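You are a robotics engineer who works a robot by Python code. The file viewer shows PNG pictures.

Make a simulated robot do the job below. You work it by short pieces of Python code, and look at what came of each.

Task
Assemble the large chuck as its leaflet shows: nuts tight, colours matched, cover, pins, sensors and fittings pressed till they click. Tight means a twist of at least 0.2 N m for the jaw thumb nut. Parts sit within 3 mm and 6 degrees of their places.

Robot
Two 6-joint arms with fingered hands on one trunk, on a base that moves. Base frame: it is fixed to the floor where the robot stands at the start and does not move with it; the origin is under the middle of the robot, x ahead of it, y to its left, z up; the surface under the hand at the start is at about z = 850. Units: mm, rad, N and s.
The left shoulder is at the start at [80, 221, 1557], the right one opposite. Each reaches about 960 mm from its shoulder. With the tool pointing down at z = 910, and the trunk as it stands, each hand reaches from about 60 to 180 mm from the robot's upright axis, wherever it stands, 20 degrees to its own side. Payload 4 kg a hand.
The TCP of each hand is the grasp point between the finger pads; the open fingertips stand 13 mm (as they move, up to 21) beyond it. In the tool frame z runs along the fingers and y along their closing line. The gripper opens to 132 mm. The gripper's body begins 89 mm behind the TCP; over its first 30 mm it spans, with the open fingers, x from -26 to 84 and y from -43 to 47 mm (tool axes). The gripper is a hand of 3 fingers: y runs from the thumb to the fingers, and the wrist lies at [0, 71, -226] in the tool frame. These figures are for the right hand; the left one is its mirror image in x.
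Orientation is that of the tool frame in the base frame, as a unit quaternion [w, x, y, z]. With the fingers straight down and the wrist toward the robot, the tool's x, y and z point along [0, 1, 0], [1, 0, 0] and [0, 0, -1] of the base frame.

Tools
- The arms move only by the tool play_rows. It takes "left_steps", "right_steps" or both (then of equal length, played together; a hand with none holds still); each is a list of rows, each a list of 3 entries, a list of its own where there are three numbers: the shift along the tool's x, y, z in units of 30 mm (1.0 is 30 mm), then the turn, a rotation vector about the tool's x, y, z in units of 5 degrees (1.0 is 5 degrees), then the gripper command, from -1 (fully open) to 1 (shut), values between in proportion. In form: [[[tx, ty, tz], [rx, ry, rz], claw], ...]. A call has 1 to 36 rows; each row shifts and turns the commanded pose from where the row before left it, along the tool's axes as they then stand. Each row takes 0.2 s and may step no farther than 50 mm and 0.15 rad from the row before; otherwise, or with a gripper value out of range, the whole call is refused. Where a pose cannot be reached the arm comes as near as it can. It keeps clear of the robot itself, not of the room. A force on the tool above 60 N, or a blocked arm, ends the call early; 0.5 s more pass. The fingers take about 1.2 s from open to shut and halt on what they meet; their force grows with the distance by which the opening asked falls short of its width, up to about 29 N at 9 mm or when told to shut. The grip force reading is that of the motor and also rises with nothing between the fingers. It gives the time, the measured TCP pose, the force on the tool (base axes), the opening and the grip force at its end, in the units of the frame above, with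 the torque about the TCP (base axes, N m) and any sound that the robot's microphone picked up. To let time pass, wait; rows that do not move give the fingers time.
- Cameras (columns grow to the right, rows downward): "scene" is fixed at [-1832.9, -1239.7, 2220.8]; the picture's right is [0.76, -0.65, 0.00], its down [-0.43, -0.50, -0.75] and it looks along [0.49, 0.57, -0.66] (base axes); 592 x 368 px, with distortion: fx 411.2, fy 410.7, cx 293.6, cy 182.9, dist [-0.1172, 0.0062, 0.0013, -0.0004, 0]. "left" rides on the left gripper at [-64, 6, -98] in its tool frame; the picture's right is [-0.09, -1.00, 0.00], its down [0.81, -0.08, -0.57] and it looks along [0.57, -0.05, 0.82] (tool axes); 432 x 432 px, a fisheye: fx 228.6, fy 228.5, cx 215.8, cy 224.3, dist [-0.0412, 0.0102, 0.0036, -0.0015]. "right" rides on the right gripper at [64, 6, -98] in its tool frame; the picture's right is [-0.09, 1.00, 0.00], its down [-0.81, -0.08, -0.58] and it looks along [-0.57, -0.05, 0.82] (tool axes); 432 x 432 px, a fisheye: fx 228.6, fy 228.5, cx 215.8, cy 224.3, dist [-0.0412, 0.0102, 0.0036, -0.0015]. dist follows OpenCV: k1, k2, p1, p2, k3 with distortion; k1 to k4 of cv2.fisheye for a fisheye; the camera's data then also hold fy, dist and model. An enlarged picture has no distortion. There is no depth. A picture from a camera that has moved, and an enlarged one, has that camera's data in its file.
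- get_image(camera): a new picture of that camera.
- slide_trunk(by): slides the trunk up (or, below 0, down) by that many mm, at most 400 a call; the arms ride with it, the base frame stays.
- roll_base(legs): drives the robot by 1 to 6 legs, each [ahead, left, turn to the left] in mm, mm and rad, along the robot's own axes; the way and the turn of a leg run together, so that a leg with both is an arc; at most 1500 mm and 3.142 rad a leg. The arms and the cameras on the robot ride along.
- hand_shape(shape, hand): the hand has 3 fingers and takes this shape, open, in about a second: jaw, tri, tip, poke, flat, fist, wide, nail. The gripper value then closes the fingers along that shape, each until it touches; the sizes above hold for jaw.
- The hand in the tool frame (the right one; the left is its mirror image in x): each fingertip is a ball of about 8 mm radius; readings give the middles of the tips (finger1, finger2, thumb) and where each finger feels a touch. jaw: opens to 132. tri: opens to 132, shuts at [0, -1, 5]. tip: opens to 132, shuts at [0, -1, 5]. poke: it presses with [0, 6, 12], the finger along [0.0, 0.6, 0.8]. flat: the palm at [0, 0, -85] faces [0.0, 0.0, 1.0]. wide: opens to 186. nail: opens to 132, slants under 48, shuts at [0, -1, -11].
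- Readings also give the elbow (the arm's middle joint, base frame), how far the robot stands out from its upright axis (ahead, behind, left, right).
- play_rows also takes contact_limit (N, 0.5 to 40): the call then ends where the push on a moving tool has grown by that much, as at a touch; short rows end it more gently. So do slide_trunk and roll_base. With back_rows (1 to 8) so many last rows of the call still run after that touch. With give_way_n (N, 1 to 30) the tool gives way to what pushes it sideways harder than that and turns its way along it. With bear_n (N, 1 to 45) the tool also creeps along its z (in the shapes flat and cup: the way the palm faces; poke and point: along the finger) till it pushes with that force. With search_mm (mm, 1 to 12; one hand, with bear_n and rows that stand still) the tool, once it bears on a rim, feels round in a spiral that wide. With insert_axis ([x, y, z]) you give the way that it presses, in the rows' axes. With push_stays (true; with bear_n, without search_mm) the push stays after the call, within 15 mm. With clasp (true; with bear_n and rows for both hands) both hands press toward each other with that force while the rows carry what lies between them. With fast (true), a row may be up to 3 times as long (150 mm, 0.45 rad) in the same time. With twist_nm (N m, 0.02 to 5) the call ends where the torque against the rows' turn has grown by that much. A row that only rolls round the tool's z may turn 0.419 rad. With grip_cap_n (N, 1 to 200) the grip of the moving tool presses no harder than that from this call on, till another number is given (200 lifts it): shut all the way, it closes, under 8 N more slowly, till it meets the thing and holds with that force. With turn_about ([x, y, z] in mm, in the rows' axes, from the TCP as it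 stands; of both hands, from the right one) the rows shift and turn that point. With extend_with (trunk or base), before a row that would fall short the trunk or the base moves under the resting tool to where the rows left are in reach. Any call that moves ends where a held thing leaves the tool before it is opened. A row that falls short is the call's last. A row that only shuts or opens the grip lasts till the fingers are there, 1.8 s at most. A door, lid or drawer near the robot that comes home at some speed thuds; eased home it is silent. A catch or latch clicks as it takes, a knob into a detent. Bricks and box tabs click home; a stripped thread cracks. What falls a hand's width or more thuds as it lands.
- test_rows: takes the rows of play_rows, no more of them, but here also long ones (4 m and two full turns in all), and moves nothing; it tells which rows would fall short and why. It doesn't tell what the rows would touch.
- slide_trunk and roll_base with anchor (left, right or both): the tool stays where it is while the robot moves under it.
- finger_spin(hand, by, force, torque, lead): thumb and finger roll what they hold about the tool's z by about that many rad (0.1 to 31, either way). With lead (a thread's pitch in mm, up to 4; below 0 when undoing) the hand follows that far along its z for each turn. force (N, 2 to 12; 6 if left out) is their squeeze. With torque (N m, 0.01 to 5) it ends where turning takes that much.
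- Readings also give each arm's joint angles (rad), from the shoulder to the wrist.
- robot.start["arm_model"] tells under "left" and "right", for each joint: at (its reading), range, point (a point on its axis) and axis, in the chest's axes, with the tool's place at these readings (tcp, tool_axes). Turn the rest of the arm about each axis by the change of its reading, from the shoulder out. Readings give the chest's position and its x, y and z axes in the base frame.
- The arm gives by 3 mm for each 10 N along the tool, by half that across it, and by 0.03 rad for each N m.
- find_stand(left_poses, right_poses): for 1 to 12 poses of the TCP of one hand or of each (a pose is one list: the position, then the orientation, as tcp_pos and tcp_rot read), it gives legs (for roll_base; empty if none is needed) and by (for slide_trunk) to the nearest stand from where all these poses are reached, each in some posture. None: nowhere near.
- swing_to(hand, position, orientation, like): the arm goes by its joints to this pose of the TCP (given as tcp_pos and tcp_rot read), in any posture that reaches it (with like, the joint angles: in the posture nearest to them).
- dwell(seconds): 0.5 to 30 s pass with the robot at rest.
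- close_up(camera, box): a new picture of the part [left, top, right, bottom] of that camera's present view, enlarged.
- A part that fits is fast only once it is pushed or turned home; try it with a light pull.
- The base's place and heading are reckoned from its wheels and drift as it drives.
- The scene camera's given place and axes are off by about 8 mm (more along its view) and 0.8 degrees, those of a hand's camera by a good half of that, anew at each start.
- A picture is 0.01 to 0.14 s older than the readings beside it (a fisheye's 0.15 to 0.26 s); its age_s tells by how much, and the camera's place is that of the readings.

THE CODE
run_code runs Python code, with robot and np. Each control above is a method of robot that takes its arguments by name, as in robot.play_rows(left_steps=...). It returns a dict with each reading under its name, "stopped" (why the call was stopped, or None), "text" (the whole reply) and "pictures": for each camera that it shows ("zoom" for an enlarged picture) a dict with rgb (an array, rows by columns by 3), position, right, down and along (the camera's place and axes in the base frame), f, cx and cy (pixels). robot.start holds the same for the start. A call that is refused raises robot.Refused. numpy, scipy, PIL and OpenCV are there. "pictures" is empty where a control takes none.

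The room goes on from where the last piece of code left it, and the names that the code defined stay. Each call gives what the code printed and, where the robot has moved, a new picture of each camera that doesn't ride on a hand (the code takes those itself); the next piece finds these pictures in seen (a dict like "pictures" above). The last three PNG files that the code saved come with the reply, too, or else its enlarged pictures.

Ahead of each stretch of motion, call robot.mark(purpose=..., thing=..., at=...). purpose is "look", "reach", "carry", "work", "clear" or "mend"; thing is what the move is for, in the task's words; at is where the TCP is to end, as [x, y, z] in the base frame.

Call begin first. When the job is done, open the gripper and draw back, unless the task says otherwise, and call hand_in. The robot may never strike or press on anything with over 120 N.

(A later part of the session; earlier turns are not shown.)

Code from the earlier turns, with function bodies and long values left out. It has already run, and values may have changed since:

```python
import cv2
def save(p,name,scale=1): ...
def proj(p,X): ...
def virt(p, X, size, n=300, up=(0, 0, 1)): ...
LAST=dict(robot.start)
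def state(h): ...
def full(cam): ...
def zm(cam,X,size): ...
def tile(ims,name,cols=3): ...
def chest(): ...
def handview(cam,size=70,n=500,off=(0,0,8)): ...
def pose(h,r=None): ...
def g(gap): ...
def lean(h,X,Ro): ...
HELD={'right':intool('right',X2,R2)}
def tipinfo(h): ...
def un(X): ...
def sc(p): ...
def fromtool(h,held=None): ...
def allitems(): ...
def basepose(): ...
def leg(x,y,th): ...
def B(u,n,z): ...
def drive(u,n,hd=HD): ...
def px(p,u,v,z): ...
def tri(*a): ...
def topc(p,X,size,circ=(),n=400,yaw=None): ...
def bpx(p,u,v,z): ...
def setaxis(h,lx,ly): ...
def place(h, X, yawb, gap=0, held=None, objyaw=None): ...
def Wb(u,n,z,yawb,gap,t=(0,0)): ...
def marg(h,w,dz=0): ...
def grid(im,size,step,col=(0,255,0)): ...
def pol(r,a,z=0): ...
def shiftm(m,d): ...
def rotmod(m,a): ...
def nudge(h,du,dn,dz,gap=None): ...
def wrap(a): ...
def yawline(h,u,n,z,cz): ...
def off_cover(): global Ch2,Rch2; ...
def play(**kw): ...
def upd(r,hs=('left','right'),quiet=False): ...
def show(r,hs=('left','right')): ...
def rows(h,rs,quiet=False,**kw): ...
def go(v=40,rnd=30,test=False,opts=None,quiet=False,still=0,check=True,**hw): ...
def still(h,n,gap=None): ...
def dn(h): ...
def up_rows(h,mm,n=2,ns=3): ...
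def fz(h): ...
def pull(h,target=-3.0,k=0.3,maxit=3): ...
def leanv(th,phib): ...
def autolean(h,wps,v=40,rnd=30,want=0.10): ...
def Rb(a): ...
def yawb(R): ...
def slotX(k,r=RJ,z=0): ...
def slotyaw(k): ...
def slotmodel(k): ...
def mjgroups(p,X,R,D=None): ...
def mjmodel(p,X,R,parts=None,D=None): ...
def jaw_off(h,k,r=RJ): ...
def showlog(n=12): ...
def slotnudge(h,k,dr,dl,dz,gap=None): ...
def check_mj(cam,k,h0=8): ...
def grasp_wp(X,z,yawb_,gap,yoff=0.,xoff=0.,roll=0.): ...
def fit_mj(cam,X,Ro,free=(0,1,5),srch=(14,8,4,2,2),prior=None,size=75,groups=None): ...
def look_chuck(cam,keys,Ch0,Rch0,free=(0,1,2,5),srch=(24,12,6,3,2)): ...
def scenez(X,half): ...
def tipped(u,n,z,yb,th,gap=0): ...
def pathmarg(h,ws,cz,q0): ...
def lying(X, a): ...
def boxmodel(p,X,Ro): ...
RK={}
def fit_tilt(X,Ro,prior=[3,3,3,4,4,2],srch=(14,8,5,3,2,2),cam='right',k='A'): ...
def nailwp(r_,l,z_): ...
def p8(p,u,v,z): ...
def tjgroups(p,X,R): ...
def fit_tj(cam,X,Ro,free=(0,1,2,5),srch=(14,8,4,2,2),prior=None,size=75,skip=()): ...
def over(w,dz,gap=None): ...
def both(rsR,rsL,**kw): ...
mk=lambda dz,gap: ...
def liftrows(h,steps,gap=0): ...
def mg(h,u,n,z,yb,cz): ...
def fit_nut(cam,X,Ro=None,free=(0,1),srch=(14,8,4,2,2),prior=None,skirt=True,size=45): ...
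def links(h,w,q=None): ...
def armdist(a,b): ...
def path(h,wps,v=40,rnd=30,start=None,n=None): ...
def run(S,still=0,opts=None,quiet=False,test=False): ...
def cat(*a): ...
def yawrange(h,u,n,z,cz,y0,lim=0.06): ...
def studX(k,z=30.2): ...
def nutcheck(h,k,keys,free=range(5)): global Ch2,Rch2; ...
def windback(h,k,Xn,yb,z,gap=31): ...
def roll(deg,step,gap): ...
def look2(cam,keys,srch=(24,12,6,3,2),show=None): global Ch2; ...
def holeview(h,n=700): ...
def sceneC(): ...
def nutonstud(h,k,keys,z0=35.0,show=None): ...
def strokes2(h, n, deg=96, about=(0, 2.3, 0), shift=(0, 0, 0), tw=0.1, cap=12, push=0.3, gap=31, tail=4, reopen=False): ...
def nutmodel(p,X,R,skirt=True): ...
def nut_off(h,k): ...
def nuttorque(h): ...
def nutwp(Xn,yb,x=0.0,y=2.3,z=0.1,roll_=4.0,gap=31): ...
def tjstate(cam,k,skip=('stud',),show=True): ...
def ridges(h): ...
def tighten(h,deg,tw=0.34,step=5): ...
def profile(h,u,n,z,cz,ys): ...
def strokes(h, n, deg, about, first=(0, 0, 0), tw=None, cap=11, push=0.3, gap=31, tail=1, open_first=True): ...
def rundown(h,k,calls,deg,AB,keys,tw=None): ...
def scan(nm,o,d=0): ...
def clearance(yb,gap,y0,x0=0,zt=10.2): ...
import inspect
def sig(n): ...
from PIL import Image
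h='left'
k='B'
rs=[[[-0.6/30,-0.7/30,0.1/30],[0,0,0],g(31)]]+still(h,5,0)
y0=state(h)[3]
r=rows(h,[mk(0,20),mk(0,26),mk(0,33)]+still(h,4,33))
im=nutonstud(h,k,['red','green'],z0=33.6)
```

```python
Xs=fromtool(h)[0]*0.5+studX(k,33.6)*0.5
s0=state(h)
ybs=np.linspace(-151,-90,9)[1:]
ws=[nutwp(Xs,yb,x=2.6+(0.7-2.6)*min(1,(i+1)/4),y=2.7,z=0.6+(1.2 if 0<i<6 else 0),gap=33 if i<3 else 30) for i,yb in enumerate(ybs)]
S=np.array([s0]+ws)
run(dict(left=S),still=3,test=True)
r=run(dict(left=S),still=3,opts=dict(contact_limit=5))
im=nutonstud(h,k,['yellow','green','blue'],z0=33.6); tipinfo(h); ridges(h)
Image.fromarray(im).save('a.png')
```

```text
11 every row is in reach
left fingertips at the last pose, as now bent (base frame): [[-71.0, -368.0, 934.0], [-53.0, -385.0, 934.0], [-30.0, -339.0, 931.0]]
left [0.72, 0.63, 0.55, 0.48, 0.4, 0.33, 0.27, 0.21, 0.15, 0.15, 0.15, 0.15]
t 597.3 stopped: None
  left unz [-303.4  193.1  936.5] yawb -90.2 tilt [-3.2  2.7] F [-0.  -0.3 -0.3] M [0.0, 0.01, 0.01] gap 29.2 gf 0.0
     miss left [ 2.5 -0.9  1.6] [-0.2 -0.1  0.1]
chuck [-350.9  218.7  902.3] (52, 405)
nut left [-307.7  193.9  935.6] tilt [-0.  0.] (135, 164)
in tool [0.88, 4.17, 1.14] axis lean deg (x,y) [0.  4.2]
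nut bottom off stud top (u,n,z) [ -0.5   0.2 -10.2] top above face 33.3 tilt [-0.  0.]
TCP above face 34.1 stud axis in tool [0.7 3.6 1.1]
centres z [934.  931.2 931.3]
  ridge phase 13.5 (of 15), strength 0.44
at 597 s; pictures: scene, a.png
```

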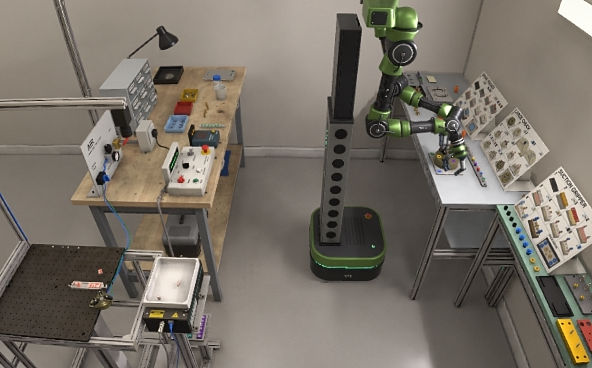

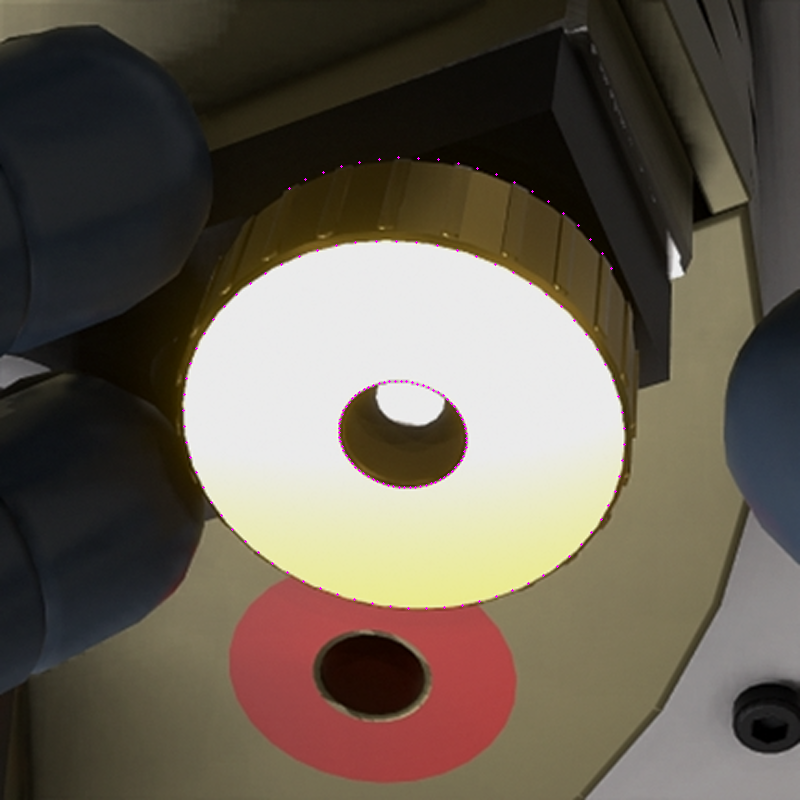

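```python
rs=[[[0.2/30,1.3/30,0.3/30],[0,0,0],g(30)]]+still(h,5,0)
r=rows(h,rs,grip_cap_n=30)
im=nutonstud(h,k,['yellow','green','blue'],z0=33.6); tipinfo(h); nuttorque(h); ridges(h)
Image.fromarray(im).save('a.png')
```

```text
t 599.3 stopped: None
  left unz [-305.4  194.4  935.7] yawb -90.3 tilt [-3.3  2.6] F [1.3 0.3 0.1] M [-0.01, -0.01, -0.05] gap 17.8 gf 29.8
     tips [[-11.4, 15.2, 5.3], [12.5, 15.9, 4.9], [-0.4, -16.1, 2.9]] touch [[-8.9, 10.5, 3.4], [8.7, 12.5, 4.2], [-1.5, -11.1, 2.6]]
chuck [-351.3  219.5  902.9] (68, 405)
nut left [-308.7  194.5  935.9] tilt [-0.9 -0.8] (114, 164)
in tool [0.16, 3.28, 0.02] axis lean deg (x,y) [-0.7  5.1]
nut bottom off stud top (u,n,z) [ -0.9   0.1 -10.4] top above face 33.1 tilt [-0.9 -0.8]
TCP above face 32.8 stud axis in tool [ 0.2  2.2 -0.1]
centres z [931.5 932.  931.6]
  touch 0 [ -61.1 -361.3  933.1] dist 5.7 down -16 deg
  touch 1 [ -49.  -374.3  932.4] dist 5.1 down -5 deg
  touch 2 [ -41.5 -349.6  932.3] dist 5.1 down -7 deg
  torque on nut -0.051 F tool [ 0.3 -1.3 -0.2]
  ridge phase 14.0 (of 15), strength 0.41
at 599 s; pictures: scene, a.png
```

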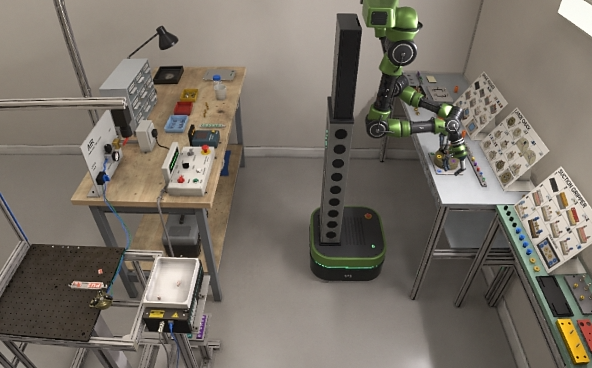

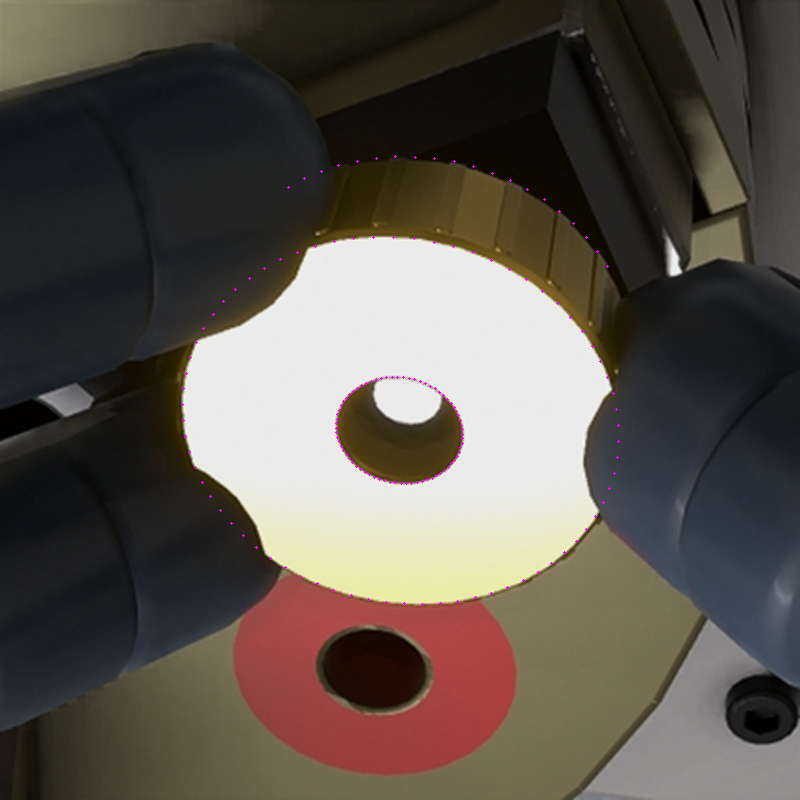

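```python
robot.mark(purpose='work',thing='thumb nut',at=[float(x) for x in studX(k,34)])
y0=state(h)[3]
r=rows(h,roll(19,4,0)+still(h,2,0),twist_nm=0.36,turn_about=[0.3,2.8,0]); print('turned %.1f'%(y0-state(h)[3]),r.get('heard'))
im=nutonstud(h,k,['yellow','green','blue'],z0=33.6); tipinfo(h); nuttorque(h); ridges(h)
Image.fromarray(im).save('a.png')
```

```text
t 601.6 stopped: None
  left unz [-304.1  195.1  935.8] yawb -108.5 tilt [-3.   2.8] F [ 1.5 -0.3 -0. ] M [-0.06, 0.01, 0.23] gap 17.7 gf 28.4
     tips [[-11.6, 13.5, 3.9], [12.5, 15.9, 4.9], [-0.4, -16.1, 2.9]] touch [[-8.4, 10.2, 3.9], [8.5, 13.6, 4.9], [1.1, -10.2, 2.7]]
turned 18.2 None
chuck [-350.4  219.8  902.8] (53, 405)
nut left [-307.7  195.8  936.3] tilt [-0.8  0.6] (107, 165)
in tool [1.76, 3.17, -0.24] axis lean deg (x,y) [1.9 4.6]
nut bottom off stud top (u,n,z) [ -0.8   0.8 -10. ] top above face 33.5 tilt [-0.8  0.6]
TCP above face 33.0 stud axis in tool [ 0.6  2.5 -0.3]
centres z [932.6 932.2 931.8]
  touch 0 [ -59.3 -356.8  932.4] dist 4.6 down 2 deg
  touch 1 [ -53.4 -373.   932. ] dist 4.6 down 3 deg
  touch 2 [ -36.9 -354.2  932.4] dist 6.1 down -6 deg
  torque on nut 0.230 F tool [-0.8 -1.3 -0.1]
  ridge phase 11.6 (of 15), strength 0.44
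at 602 s; pictures: scene, a.png
```

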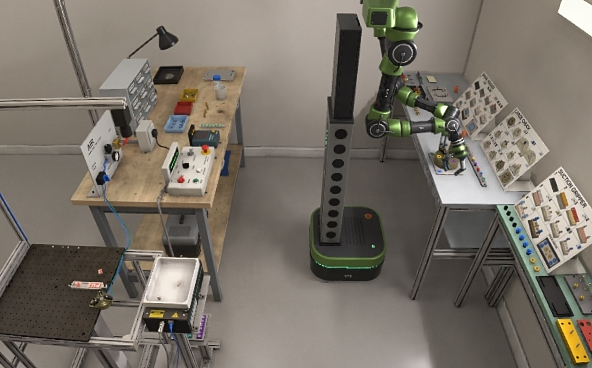

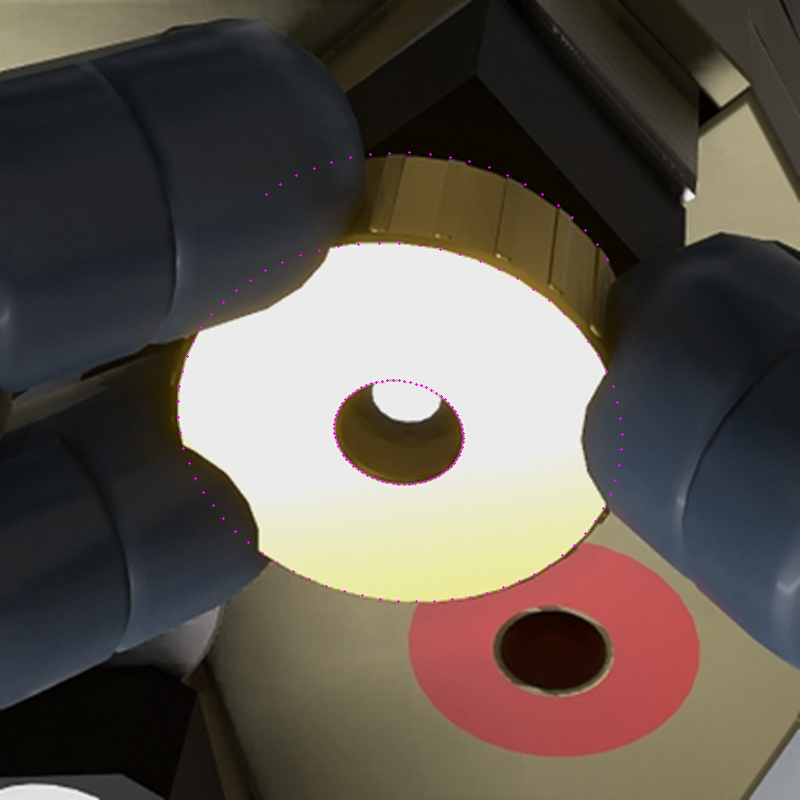

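```python
y0=state(h)[3]
r=rows(h,roll(7,3.5,0)+still(h,3,0),twist_nm=0.14,turn_about=[1.2,3.0,0]); print('turned %.1f'%(y0-state(h)[3]),r.get('heard'))
im=nutonstud(h,k,['red','green'],z0=33.6); tipinfo(h); nuttorque(h); ridges(h)
Image.fromarray(im).save('a.png')
```

```text
t 602.7 stopped: None
  left unz [-304.4  195.1  935.7] yawb -115.3 tilt [-3.   2.7] F [ 1.3  0.4 -0.1] M [0.0, 0.0, 0.34] gap 17.9 gf 29.1
     tips [[-11.6, 13.5, 3.9], [12.5, 15.9, 4.9], [-0.4, -16.1, 2.9]] touch [[-7.6, 10.9, 4.0], [8.7, 12.6, 5.4], [0.8, -10.4, 2.6]]
turned 6.8 None
chuck [-350.8  219.5  901.8] (53, 180)
nut left [-308.   195.4  936.1] tilt [-0.8  0.4] (102, 164)
in tool [1.83, 3.16, -0.12] axis lean deg (x,y) [2.3 4.3]
nut bottom off stud top (u,n,z) [-0.7  0.7 -9.2] top above face 34.3 tilt [-0.8  0.4]
TCP above face 33.9 stud axis in tool [ 0.7  2.7 -0.2]
centres z [932.4 932.2 931.7]
  touch 0 [ -59.5 -356.4  932.2] dist 4.8 down 2 deg
  touch 1 [ -54.3 -372.   931.4] dist 5.1 down 9 deg
  touch 2 [ -36.6 -355.1  932.5] dist 5.8 down -7 deg
  torque on nut 0.338 F tool [-0.2 -1.4 -0. ]
  ridge phase 6.3 (of 15), strength 0.40
at 603 s; pictures: scene, a.png
```

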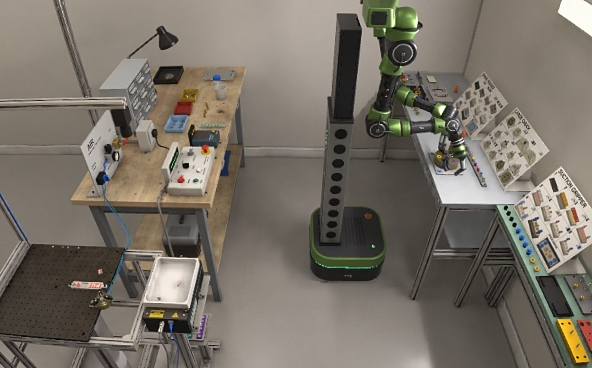

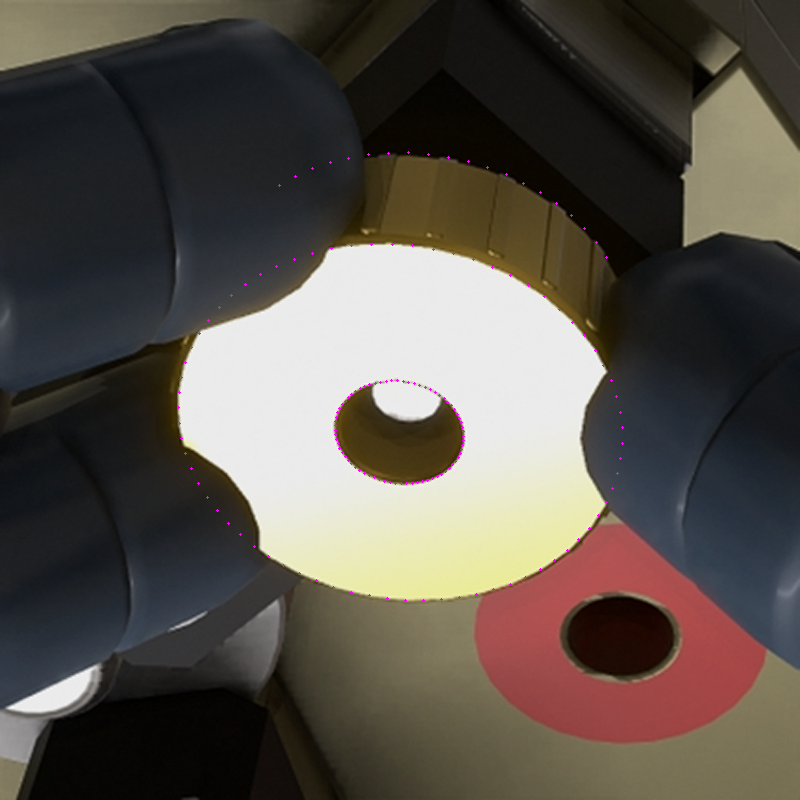

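```python
print(type(RK), len(RK))
try:
    for i,p in enumerate(RK if isinstance(RK,list) else RK.values()): print(i,type(p), un(p['position']) if isinstance(p,dict) else None)
except Exception as e: print(e)
US=dict(p1=-197,p2=-242.4,p3=-287.5,yellow=-332,purple=-376.4,red=-420,blue=-466,green=-510)
ims=[zm('right',B(u,379,868),60)['rgb'] for u in US.values()]
tile([cv2.resize(i,(400,400)) for i in ims],'a.png',4)
ims=[(p['rgb']) for p in (RK if isinstance(RK,list) else RK.values())]
tile([cv2.resize(i,(400,400)) for i in ims],'b.png',4)
```

```text
<class 'dict'> 8
0 <class 'tuple'> None
1 <class 'tuple'> None
2 <class 'tuple'> None
3 <class 'tuple'> None
4 <class 'tuple'> None
5 <class 'tuple'> None
6 <class 'tuple'> None
7 <class 'tuple'> None
Traceback (most recent call last):
  File "code242", line 8, in <module>
    ims=[(p['rgb']) for p in (RK if isinstance(RK,list) else RK.values())]
          ~^^^^^^^
TypeError: tuple indices must be integers or slices, not str
at 603 s; pictures: a.png
```

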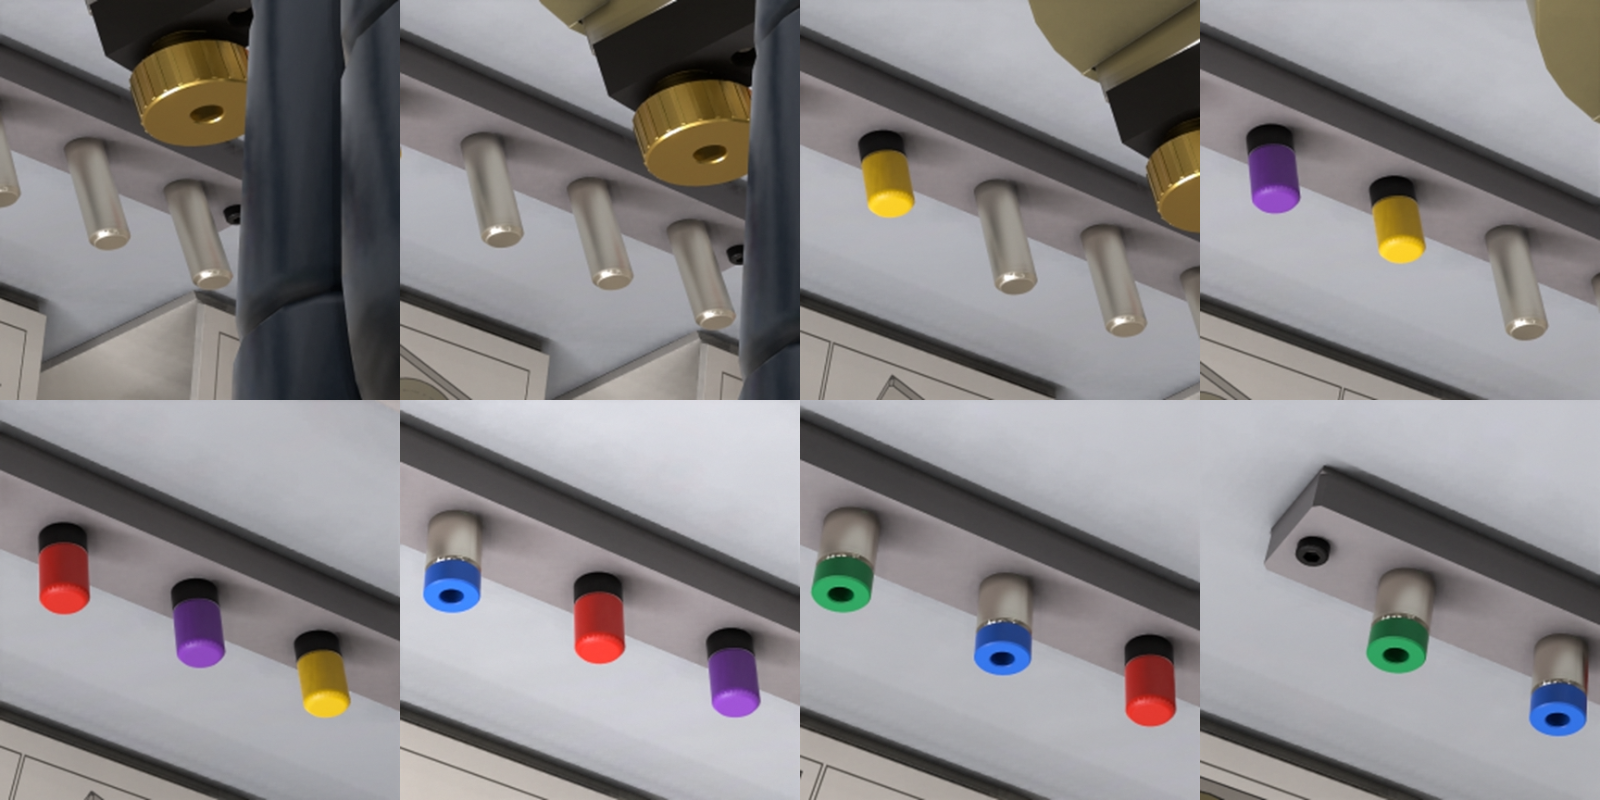

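```python
pl=full('left'); save(pl,'a.png',3)
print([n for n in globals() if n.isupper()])
```

```text
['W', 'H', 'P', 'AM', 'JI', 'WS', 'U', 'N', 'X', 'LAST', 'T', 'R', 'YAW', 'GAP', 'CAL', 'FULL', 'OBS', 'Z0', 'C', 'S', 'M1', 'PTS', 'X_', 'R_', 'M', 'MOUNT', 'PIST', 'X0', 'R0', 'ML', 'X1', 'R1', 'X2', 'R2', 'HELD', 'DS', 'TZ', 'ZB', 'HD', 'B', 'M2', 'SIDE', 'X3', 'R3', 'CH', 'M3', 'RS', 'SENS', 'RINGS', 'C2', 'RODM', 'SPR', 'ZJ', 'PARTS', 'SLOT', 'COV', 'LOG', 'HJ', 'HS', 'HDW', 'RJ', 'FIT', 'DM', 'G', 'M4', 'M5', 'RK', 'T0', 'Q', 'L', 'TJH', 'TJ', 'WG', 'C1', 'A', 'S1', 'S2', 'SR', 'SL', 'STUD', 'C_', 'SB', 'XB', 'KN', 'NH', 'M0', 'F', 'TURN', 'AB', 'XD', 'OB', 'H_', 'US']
at 603 s; pictures: a.png
```

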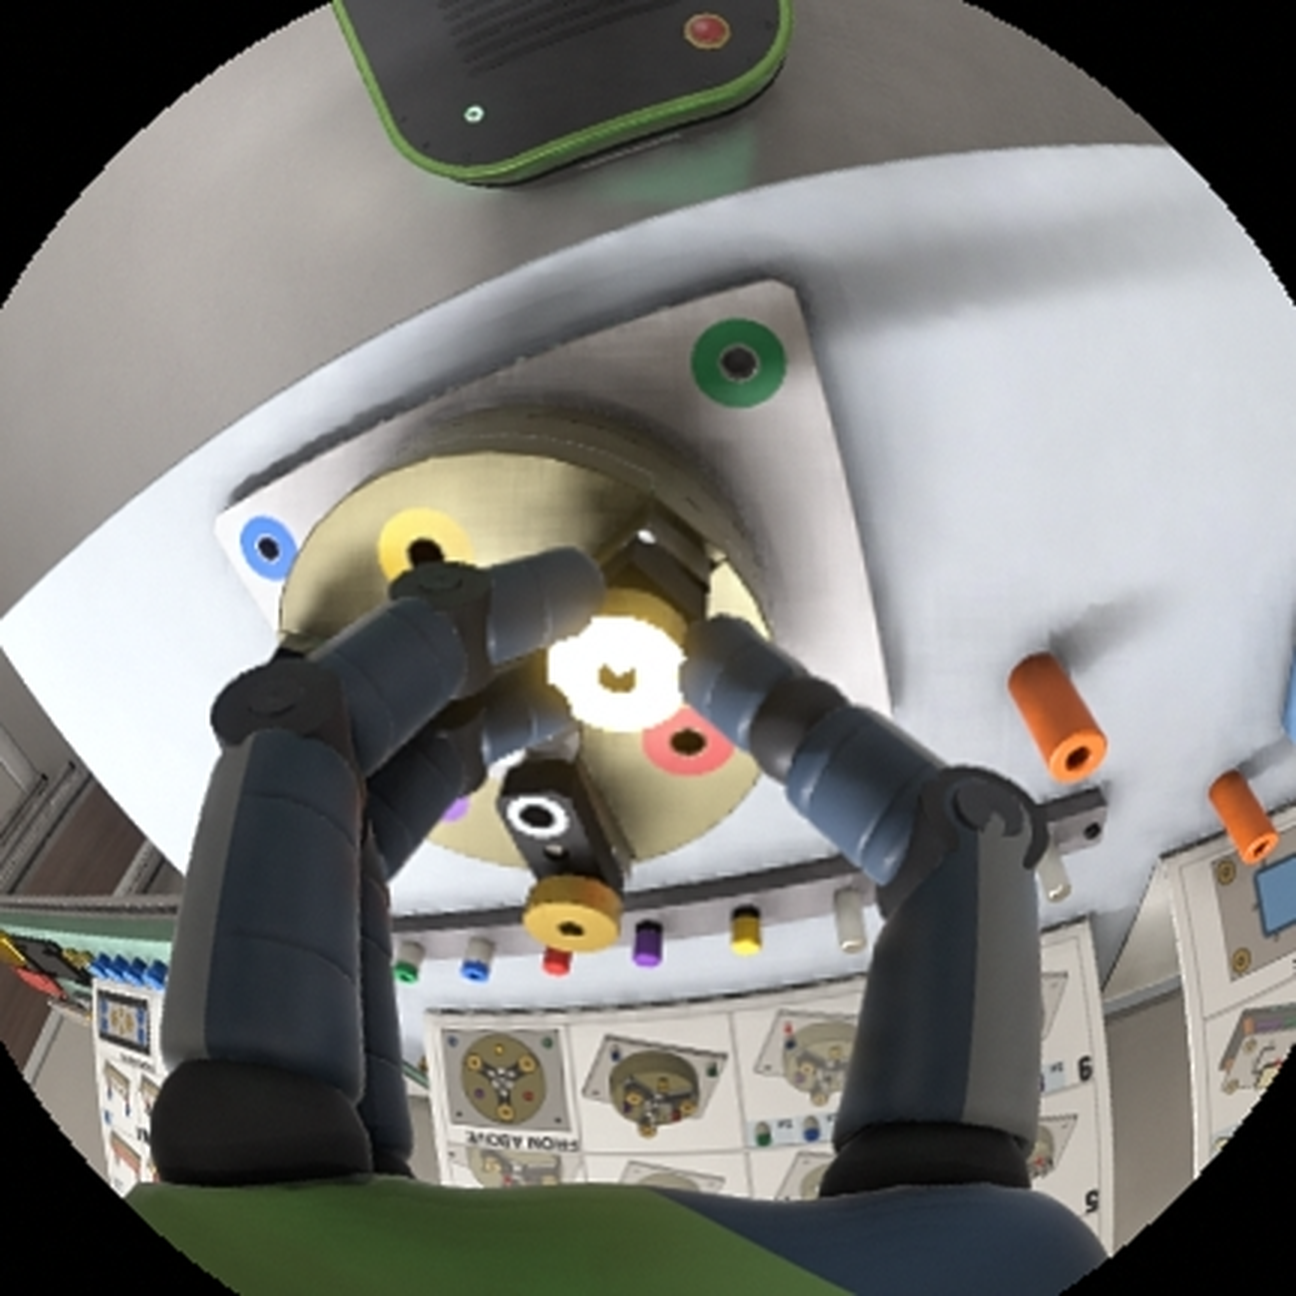

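```python
bp=un(np.r_[basepose()[:2],0]); print(bp, chest()[0])
def rng(h,u,n,z,cz,lo,hi,thr=0.08,dn_=0):
    ys=[yb for yb in range(lo,hi+1,10) if mg(h,u,n-dn_,z,yb,cz)>thr]
    return (ys[0],ys[-1],len(ys)) if ys else None
pts=dict(p1=(-197,379,885),p3=(-287,379,885),p3hi=(-287,379,950),red=(-420,379,875),green=(-510,379,878),ctr=(-351,219,945),ctrhi=(-351,219,975),fitG=(-273,163,880),fitB=(-430,163,880))
for cz in (1580,1530,1480):
    print('chest',cz)
    for kx,(u,n,z) in pts.items(): print('  ',kx,'L',rng('left',u,n,z,cz,-240,20),'R',rng('right',u,n,z,cz,-20,240))
```

```text
[-304.1 -269.1    0. ] [-396.3  -61.4 1580.6]
chest 1580
   p1 L (-240, -140, 10) R None
   p3 L (-230, -170, 6) R None
   p3hi L (-240, -120, 12) R (140, 240, 9)
   red L None R (140, 240, 10)
   green L None R (120, 240, 12)
   ctr L (-240, 20, 15) R (90, 240, 14)
   ctrhi L (-240, -100, 13) R (100, 240, 13)
   fitG L (-240, 20, 19) R (-20, 240, 25)
   fitB L (-240, 20, 15) R (60, 240, 17)
chest 1530
   p1 L (-240, -100, 14) R None
   p3 L (-240, -130, 11) R (150, 240, 9)
   p3hi L (-240, -100, 14) R (110, 240, 12)
   red L None R (110, 240, 13)
   green L None R (90, 240, 15)
   ctr L (-240, -110, 12) R (100, 240, 13)
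   ctrhi L (-240, -110, 12) R (110, 240, 12)
   fitG L (-240, -90, 15) R (-20, 240, 15)
   fitB L (-240, 20, 19) R (80, 240, 15)
chest 1480
   p1 L (-240, -70, 16) R (160, 240, 8)
   p3 L (-240, -100, 14) R (120, 240, 11)
   p3hi L (-240, -70, 16) R (90, 240, 14)
   red L (-240, -170, 7) R (80, 240, 16)
   green L None R (60, 240, 17)
   ctr L (-240, -120, 11) R (110, 240, 12)
   ctrhi L (-240, -130, 10) R (120, 240, 11)
   fitG L (-240, -110, 12) R (110, 240, 12)
   fitB L (-240, 20, 13) R (100, 240, 13)
at 603 s; pictures: none, as the robot has not moved
```

```python
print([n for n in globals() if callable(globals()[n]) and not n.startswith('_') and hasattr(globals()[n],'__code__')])
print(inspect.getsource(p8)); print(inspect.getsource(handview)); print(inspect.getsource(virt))
T,R=pose('left')
def planeview(p,X,rv,dv,size,n=700):
    gg=((np.arange(n)+0.5)/n-0.5)*size; A,Bq=np.meshgrid(gg,gg)
    uv=proj(p,np.array(X)+A.reshape(-1,1)*rv+Bq.reshape(-1,1)*dv).reshape(n,n,2).astype(np.float32)
    return cv2.remap(p['rgb'],uv[...,0],uv[...,1],cv2.INTER_CUBIC)
ims=[]
for x in (-21,-12,-10,0):
    im=planeview(pl,T+R@np.array([x,0,-40]),R[:,1],R[:,2],140); im=np.clip(im.astype(float)*1.8,0,255).astype(np.uint8); ims.append(grid(im,140,10))
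tile(ims,'a.png',2); print(LAST['left_fingertips'])
```

```text
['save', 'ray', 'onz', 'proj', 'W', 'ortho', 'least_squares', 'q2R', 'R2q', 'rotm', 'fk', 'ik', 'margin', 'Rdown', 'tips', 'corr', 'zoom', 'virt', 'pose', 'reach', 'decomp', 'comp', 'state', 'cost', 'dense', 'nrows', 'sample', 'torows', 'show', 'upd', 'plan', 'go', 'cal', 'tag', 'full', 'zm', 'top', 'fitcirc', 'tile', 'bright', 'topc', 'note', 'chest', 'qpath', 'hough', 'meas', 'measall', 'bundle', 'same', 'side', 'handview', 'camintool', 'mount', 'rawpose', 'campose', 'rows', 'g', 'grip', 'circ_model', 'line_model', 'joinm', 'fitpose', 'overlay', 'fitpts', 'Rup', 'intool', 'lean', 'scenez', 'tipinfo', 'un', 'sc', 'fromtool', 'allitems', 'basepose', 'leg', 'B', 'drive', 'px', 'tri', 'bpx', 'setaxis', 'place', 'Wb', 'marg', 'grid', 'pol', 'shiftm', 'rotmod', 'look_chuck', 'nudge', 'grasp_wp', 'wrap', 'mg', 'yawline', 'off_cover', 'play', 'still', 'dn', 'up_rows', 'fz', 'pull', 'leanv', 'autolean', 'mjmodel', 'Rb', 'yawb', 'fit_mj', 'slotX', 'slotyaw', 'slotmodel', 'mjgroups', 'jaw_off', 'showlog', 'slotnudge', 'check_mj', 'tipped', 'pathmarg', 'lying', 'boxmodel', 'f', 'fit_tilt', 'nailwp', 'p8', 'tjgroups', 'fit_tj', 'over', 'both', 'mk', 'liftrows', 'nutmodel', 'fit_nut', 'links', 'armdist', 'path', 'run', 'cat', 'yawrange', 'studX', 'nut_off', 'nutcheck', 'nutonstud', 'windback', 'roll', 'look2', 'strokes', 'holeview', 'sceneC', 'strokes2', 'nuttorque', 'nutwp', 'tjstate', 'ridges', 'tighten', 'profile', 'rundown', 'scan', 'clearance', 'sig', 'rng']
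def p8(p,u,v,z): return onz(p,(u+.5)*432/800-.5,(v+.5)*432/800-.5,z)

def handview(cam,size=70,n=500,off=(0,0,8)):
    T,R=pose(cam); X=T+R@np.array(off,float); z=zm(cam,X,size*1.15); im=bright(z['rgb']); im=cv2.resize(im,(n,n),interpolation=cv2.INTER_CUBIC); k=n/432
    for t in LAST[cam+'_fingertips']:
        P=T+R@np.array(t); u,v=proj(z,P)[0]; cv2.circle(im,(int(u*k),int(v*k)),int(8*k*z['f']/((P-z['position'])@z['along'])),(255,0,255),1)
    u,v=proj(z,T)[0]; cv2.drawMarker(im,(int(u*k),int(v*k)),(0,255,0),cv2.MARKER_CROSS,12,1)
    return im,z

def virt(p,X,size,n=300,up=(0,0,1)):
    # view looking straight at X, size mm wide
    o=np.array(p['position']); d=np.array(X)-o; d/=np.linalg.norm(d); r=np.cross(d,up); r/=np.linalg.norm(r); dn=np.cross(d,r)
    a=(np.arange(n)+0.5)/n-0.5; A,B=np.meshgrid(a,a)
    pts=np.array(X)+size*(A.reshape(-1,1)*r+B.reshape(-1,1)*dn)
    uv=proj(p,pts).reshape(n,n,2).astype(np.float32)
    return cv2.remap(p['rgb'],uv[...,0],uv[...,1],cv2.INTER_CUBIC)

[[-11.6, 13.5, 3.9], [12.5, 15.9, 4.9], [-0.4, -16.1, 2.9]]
at 603 s; pictures: a.png
```

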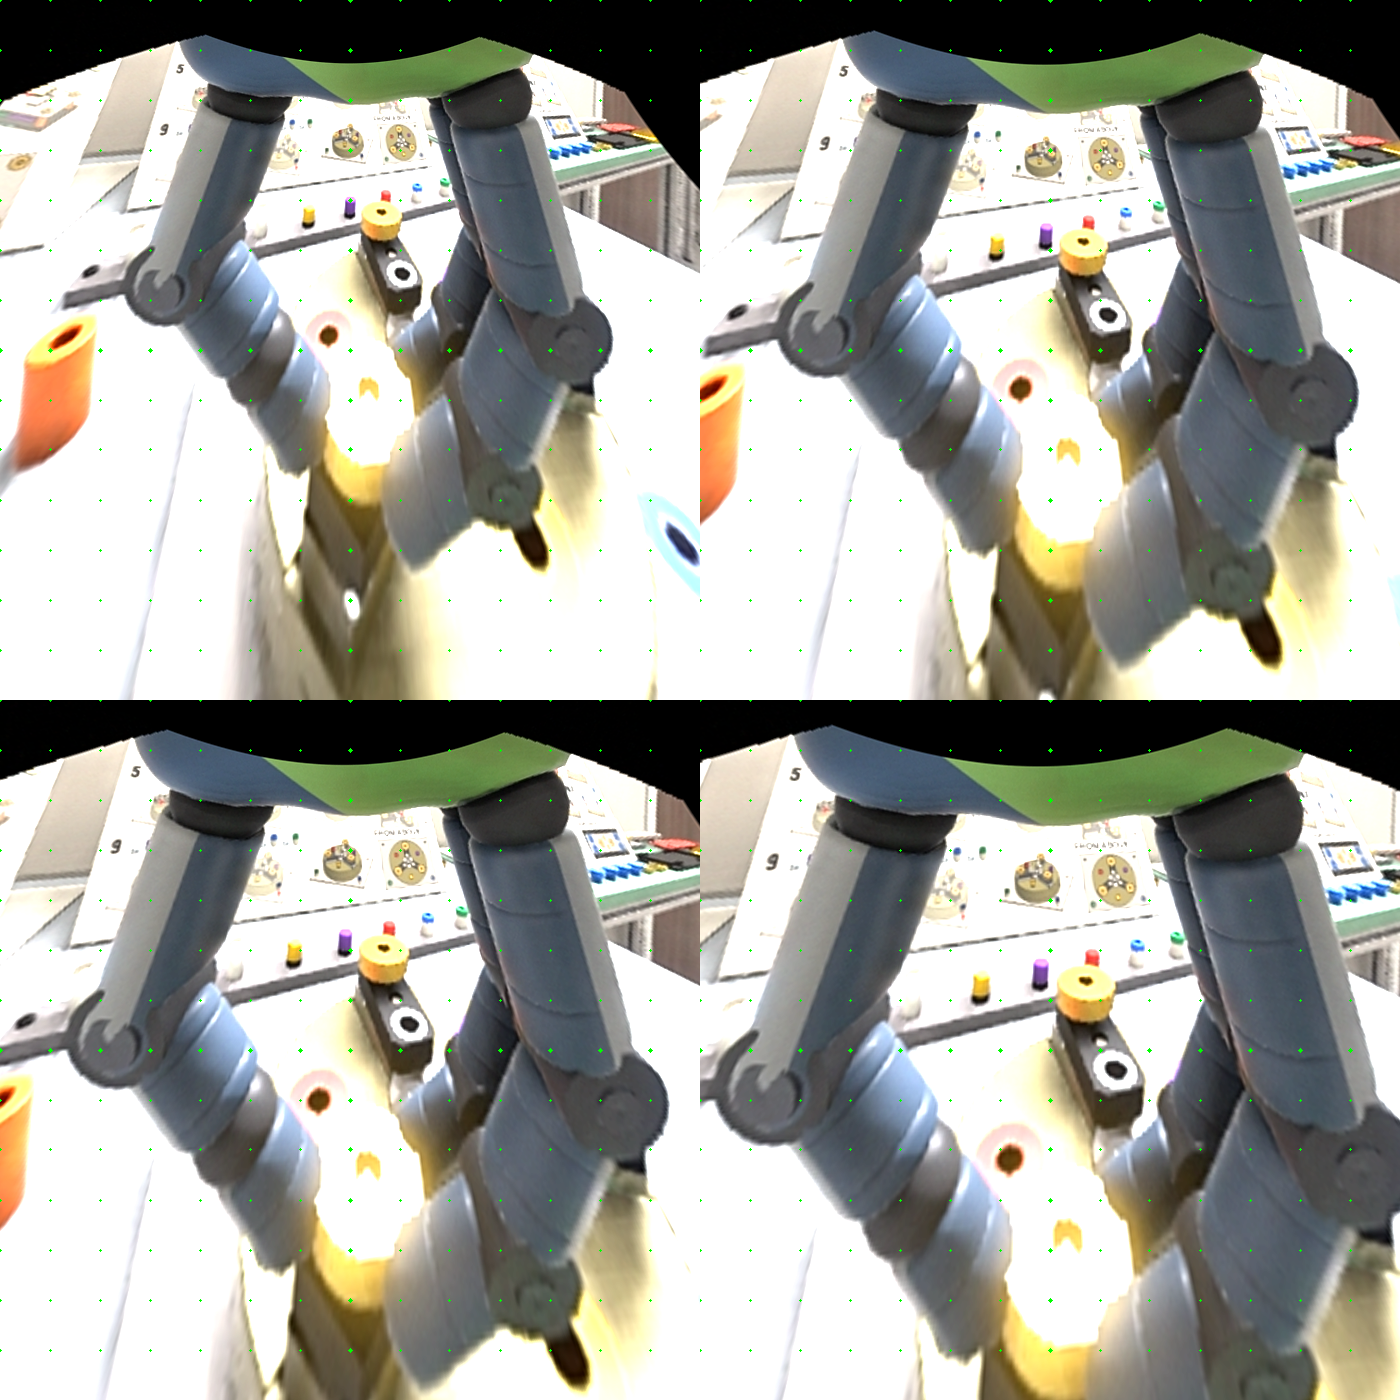

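```python
need=[('left',-197,379,885,-150),('left',-242,379,885,-160),('left',-287,379,885,-170),('left',-287,379,960,-160),('left',-351,238,975,-120),('left',-351,238,945,-120),('left',-335,209,975,-150),('left',-367,209,975,-125),('left',-367,209,975,-205),
('right',-332,379,875,175),('right',-376,379,875,180),('right',-420,379,875,175),('right',-510,379,878,170),('right',-351,173,960,180),('right',-391,242,960,188),('right',-311,242,960,172),('right',-430,163,880,145),('right',-273,163,880,200),('right',-273,163,960,200)]
for dn_,cz in ((0,1580),(0,1530),(0,1500),(40,1580),(60,1580),(80,1580),(40,1550)):
    print(dn_,cz,[mg(hh,u,n-dn_,z,yb,cz) for hh,u,n,z,yb in need])
```

```text
0 1580 [0.58, 0.52, 0.38, 0.86, 0.33, 0.41, 0.6, 0.33, 0.13, 0.23, 0.44, 0.44, 0.27, 0.49, 0.09, 0.66, 0.91, 0.33, 0.25]
0 1530 [0.9, 0.81, 0.7, 0.76, 0.22, 0.29, 0.48, 0.22, 0.1, 0.57, 0.3, 0.31, 0.19, 0.43, 0.07, 0.59, 0.79, 0.28, 0.21]
0 1500 [0.85, 0.75, 0.63, 0.71, 0.15, 0.22, 0.42, 0.15, 0.09, 0.5, 0.26, 0.27, 0.17, 0.4, 0.05, 0.55, 0.72, 0.25, 0.19]
40 1580 [0.87, 0.83, 0.76, 0.84, 0.27, 0.34, 0.54, 0.27, 0.2, 0.69, 0.39, 0.4, 0.24, 0.56, 0.14, 0.71, 0.88, 0.43, 0.33]
60 1580 [0.97, 0.91, 0.81, 0.84, 0.24, 0.31, 0.52, 0.23, 0.24, 0.68, 0.39, 0.4, 0.24, 0.6, 0.16, 0.73, 0.87, 0.49, 0.38]
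80 1580 [1.0, 0.91, 0.81, 0.85, 0.21, 0.28, 0.49, 0.2, 0.28, 0.68, 0.4, 0.4, 0.23, 0.65, 0.19, 0.76, 0.85, 0.55, 0.43]
40 1550 [0.94, 0.84, 0.73, 0.79, 0.2, 0.27, 0.48, 0.2, 0.18, 0.6, 0.33, 0.34, 0.2, 0.52, 0.12, 0.66, 0.81, 0.39, 0.3]
at 603 s; pictures: none, as the robot has not moved
```

```python
h='left'
robot.mark(purpose='clear',thing='thumb nut',at=[float(x) for x in studX('B',70)])
s0=state(h); s0[6]=0
def wg(w,dz,gap): return over(w,dz,gap)
S0=np.array([s0,wg(s0,0,24),wg(s0,1,31),wg(s0,3,33),wg(s0,12,33)])
u0=un(s0[:3])
S1=path(h,[Wb(u0[0],u0[1]+2,968,-122,30),Wb(-292,260,972,-140,22),Wb(-287,316,960,-155,18)],start=S0[-1])
S=cat(S0,S1)
run(dict(left=S,right=np.array([state('right')]*len(S))),still=1,test=True)
```

```text
11 every row is in reach
left fingertips at the last pose, as now bent (base frame): [[48.0, -410.0, 957.0], [39.0, -433.0, 956.0], [73.0, -430.0, 958.0]]
right fingertips at the last pose, as now bent (base frame): [[-279.0, -527.0, 992.0], [-255.0, -526.0, 991.0], [-267.0, -577.0, 993.0]]
arm distance [207, 207, 206, 206, 204, 194, 198, 216, 237, 260, 270, 270]
left [0.37, 0.37, 0.37, 0.36, 0.34, 0.33, 0.41, 0.53, 0.66, 0.8, 0.87, 0.87]
right [0.61, 0.61, 0.61, 0.61, 0.61, 0.61, 0.61, 0.61, 0.61, 0.61, 0.61, 0.61]
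at 603 s; pictures: scene
```

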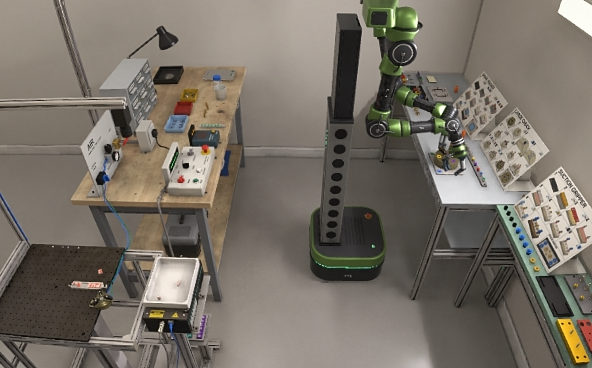

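```python
S1=path(h,[Wb(u0[0],u0[1]+2,966,-122,30),Wb(-290,262,966,-140,22),Wb(-287,316,935,-155,18)],start=S0[-1],v=32)
S=cat(S0,S1)
r=run(dict(left=S),still=0); print(r.get('heard'))
robot.mark(purpose='reach',thing='steel pin',at=[float(x) for x in B(-287,379,885)])
bp=un(np.r_[basepose()[:2],0])
r=drive(bp[0],bp[1]+60,np.degrees(basepose()[2]))
save(full('left'),'a.png',2)
zp=zm('left',B(-287,379,872),50); save(zp,'b.png',2)
```

```text
t 605.9 stopped: None
  left unz [-288.1  315.6  936.2] yawb -155.8 tilt [0.  0.1] F [-0.3 -0.4  0.1] M [0.0, 0.04, -0.02] gap 16.1 gf 0.1
     miss left [-1.1 -0.4  1.2] [-0.8  0.   0.1]
None
[59.99707852383434, 0.592088342104612, 0.0]
t 607.7 stopped: None
  left unz [-288.3  375.7  935.4] yawb -155.9 tilt [-0.1 -0.2] F [-0.3 -0.3  0.1] M [0.0, -0.01, -0.02] gap 16.8 gf 0.0
  right unz [-592.9  209.1  998.1] yawb 129.8 tilt [ 0.2 -0.3] F [-0.3 -0.5  0.4] M [0.0, 0.0, -0.01] gap 32.0 gf 0.2
[-351.7  -98.3   -0.7] [-301.4 -206.2    0. ] -40.5081161157492
at 608 s; pictures: scene, a.png, b.png
```

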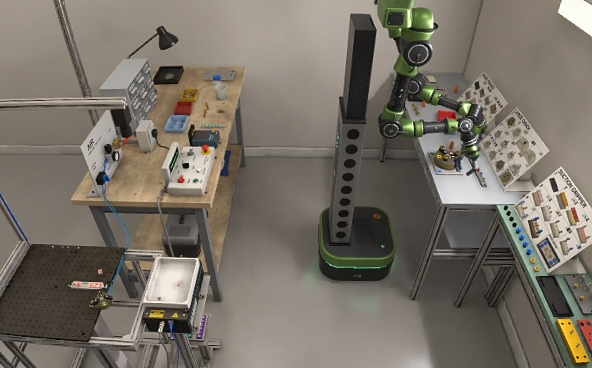

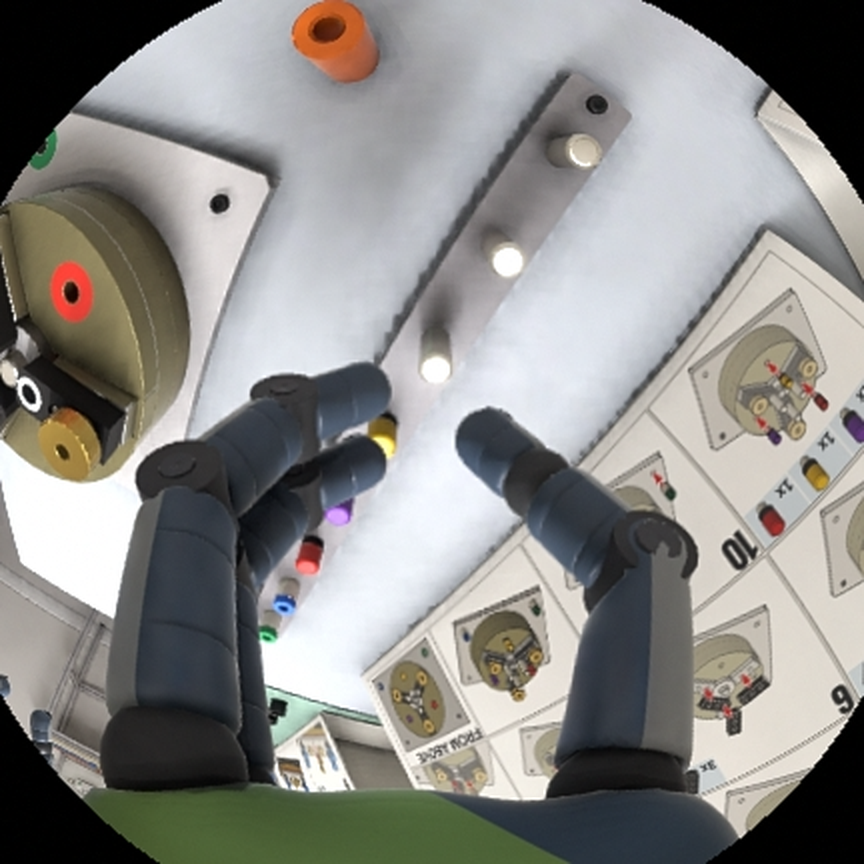

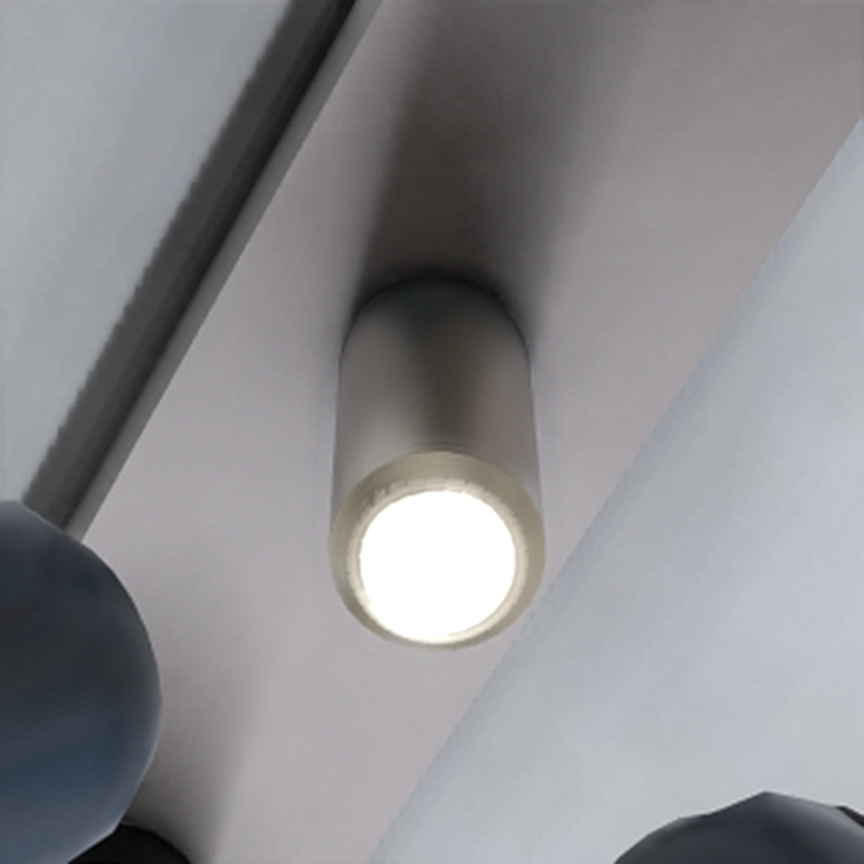

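```python
def cu(cam,box,rot=0):
    r_=robot.close_up(camera=cam,box=box); im=r_['pictures']['zoom']['rgb']; return cv2.resize(np.rot90(im,rot).copy(),(530,530),interpolation=cv2.INTER_CUBIC)
ims=[cu('left',[340,135,420,215],2),cu('left',[368,195,432,275],2),cu('left',[220,285,285,350],2),cu('left',[180,320,235,385],2),cu('left',[250,350,310,400],2)]
pr=full('right'); save(pr,'b.png',3)
tile(ims,'a.png',3)
```

```text
at 608 s; pictures: b.png, a.png
```

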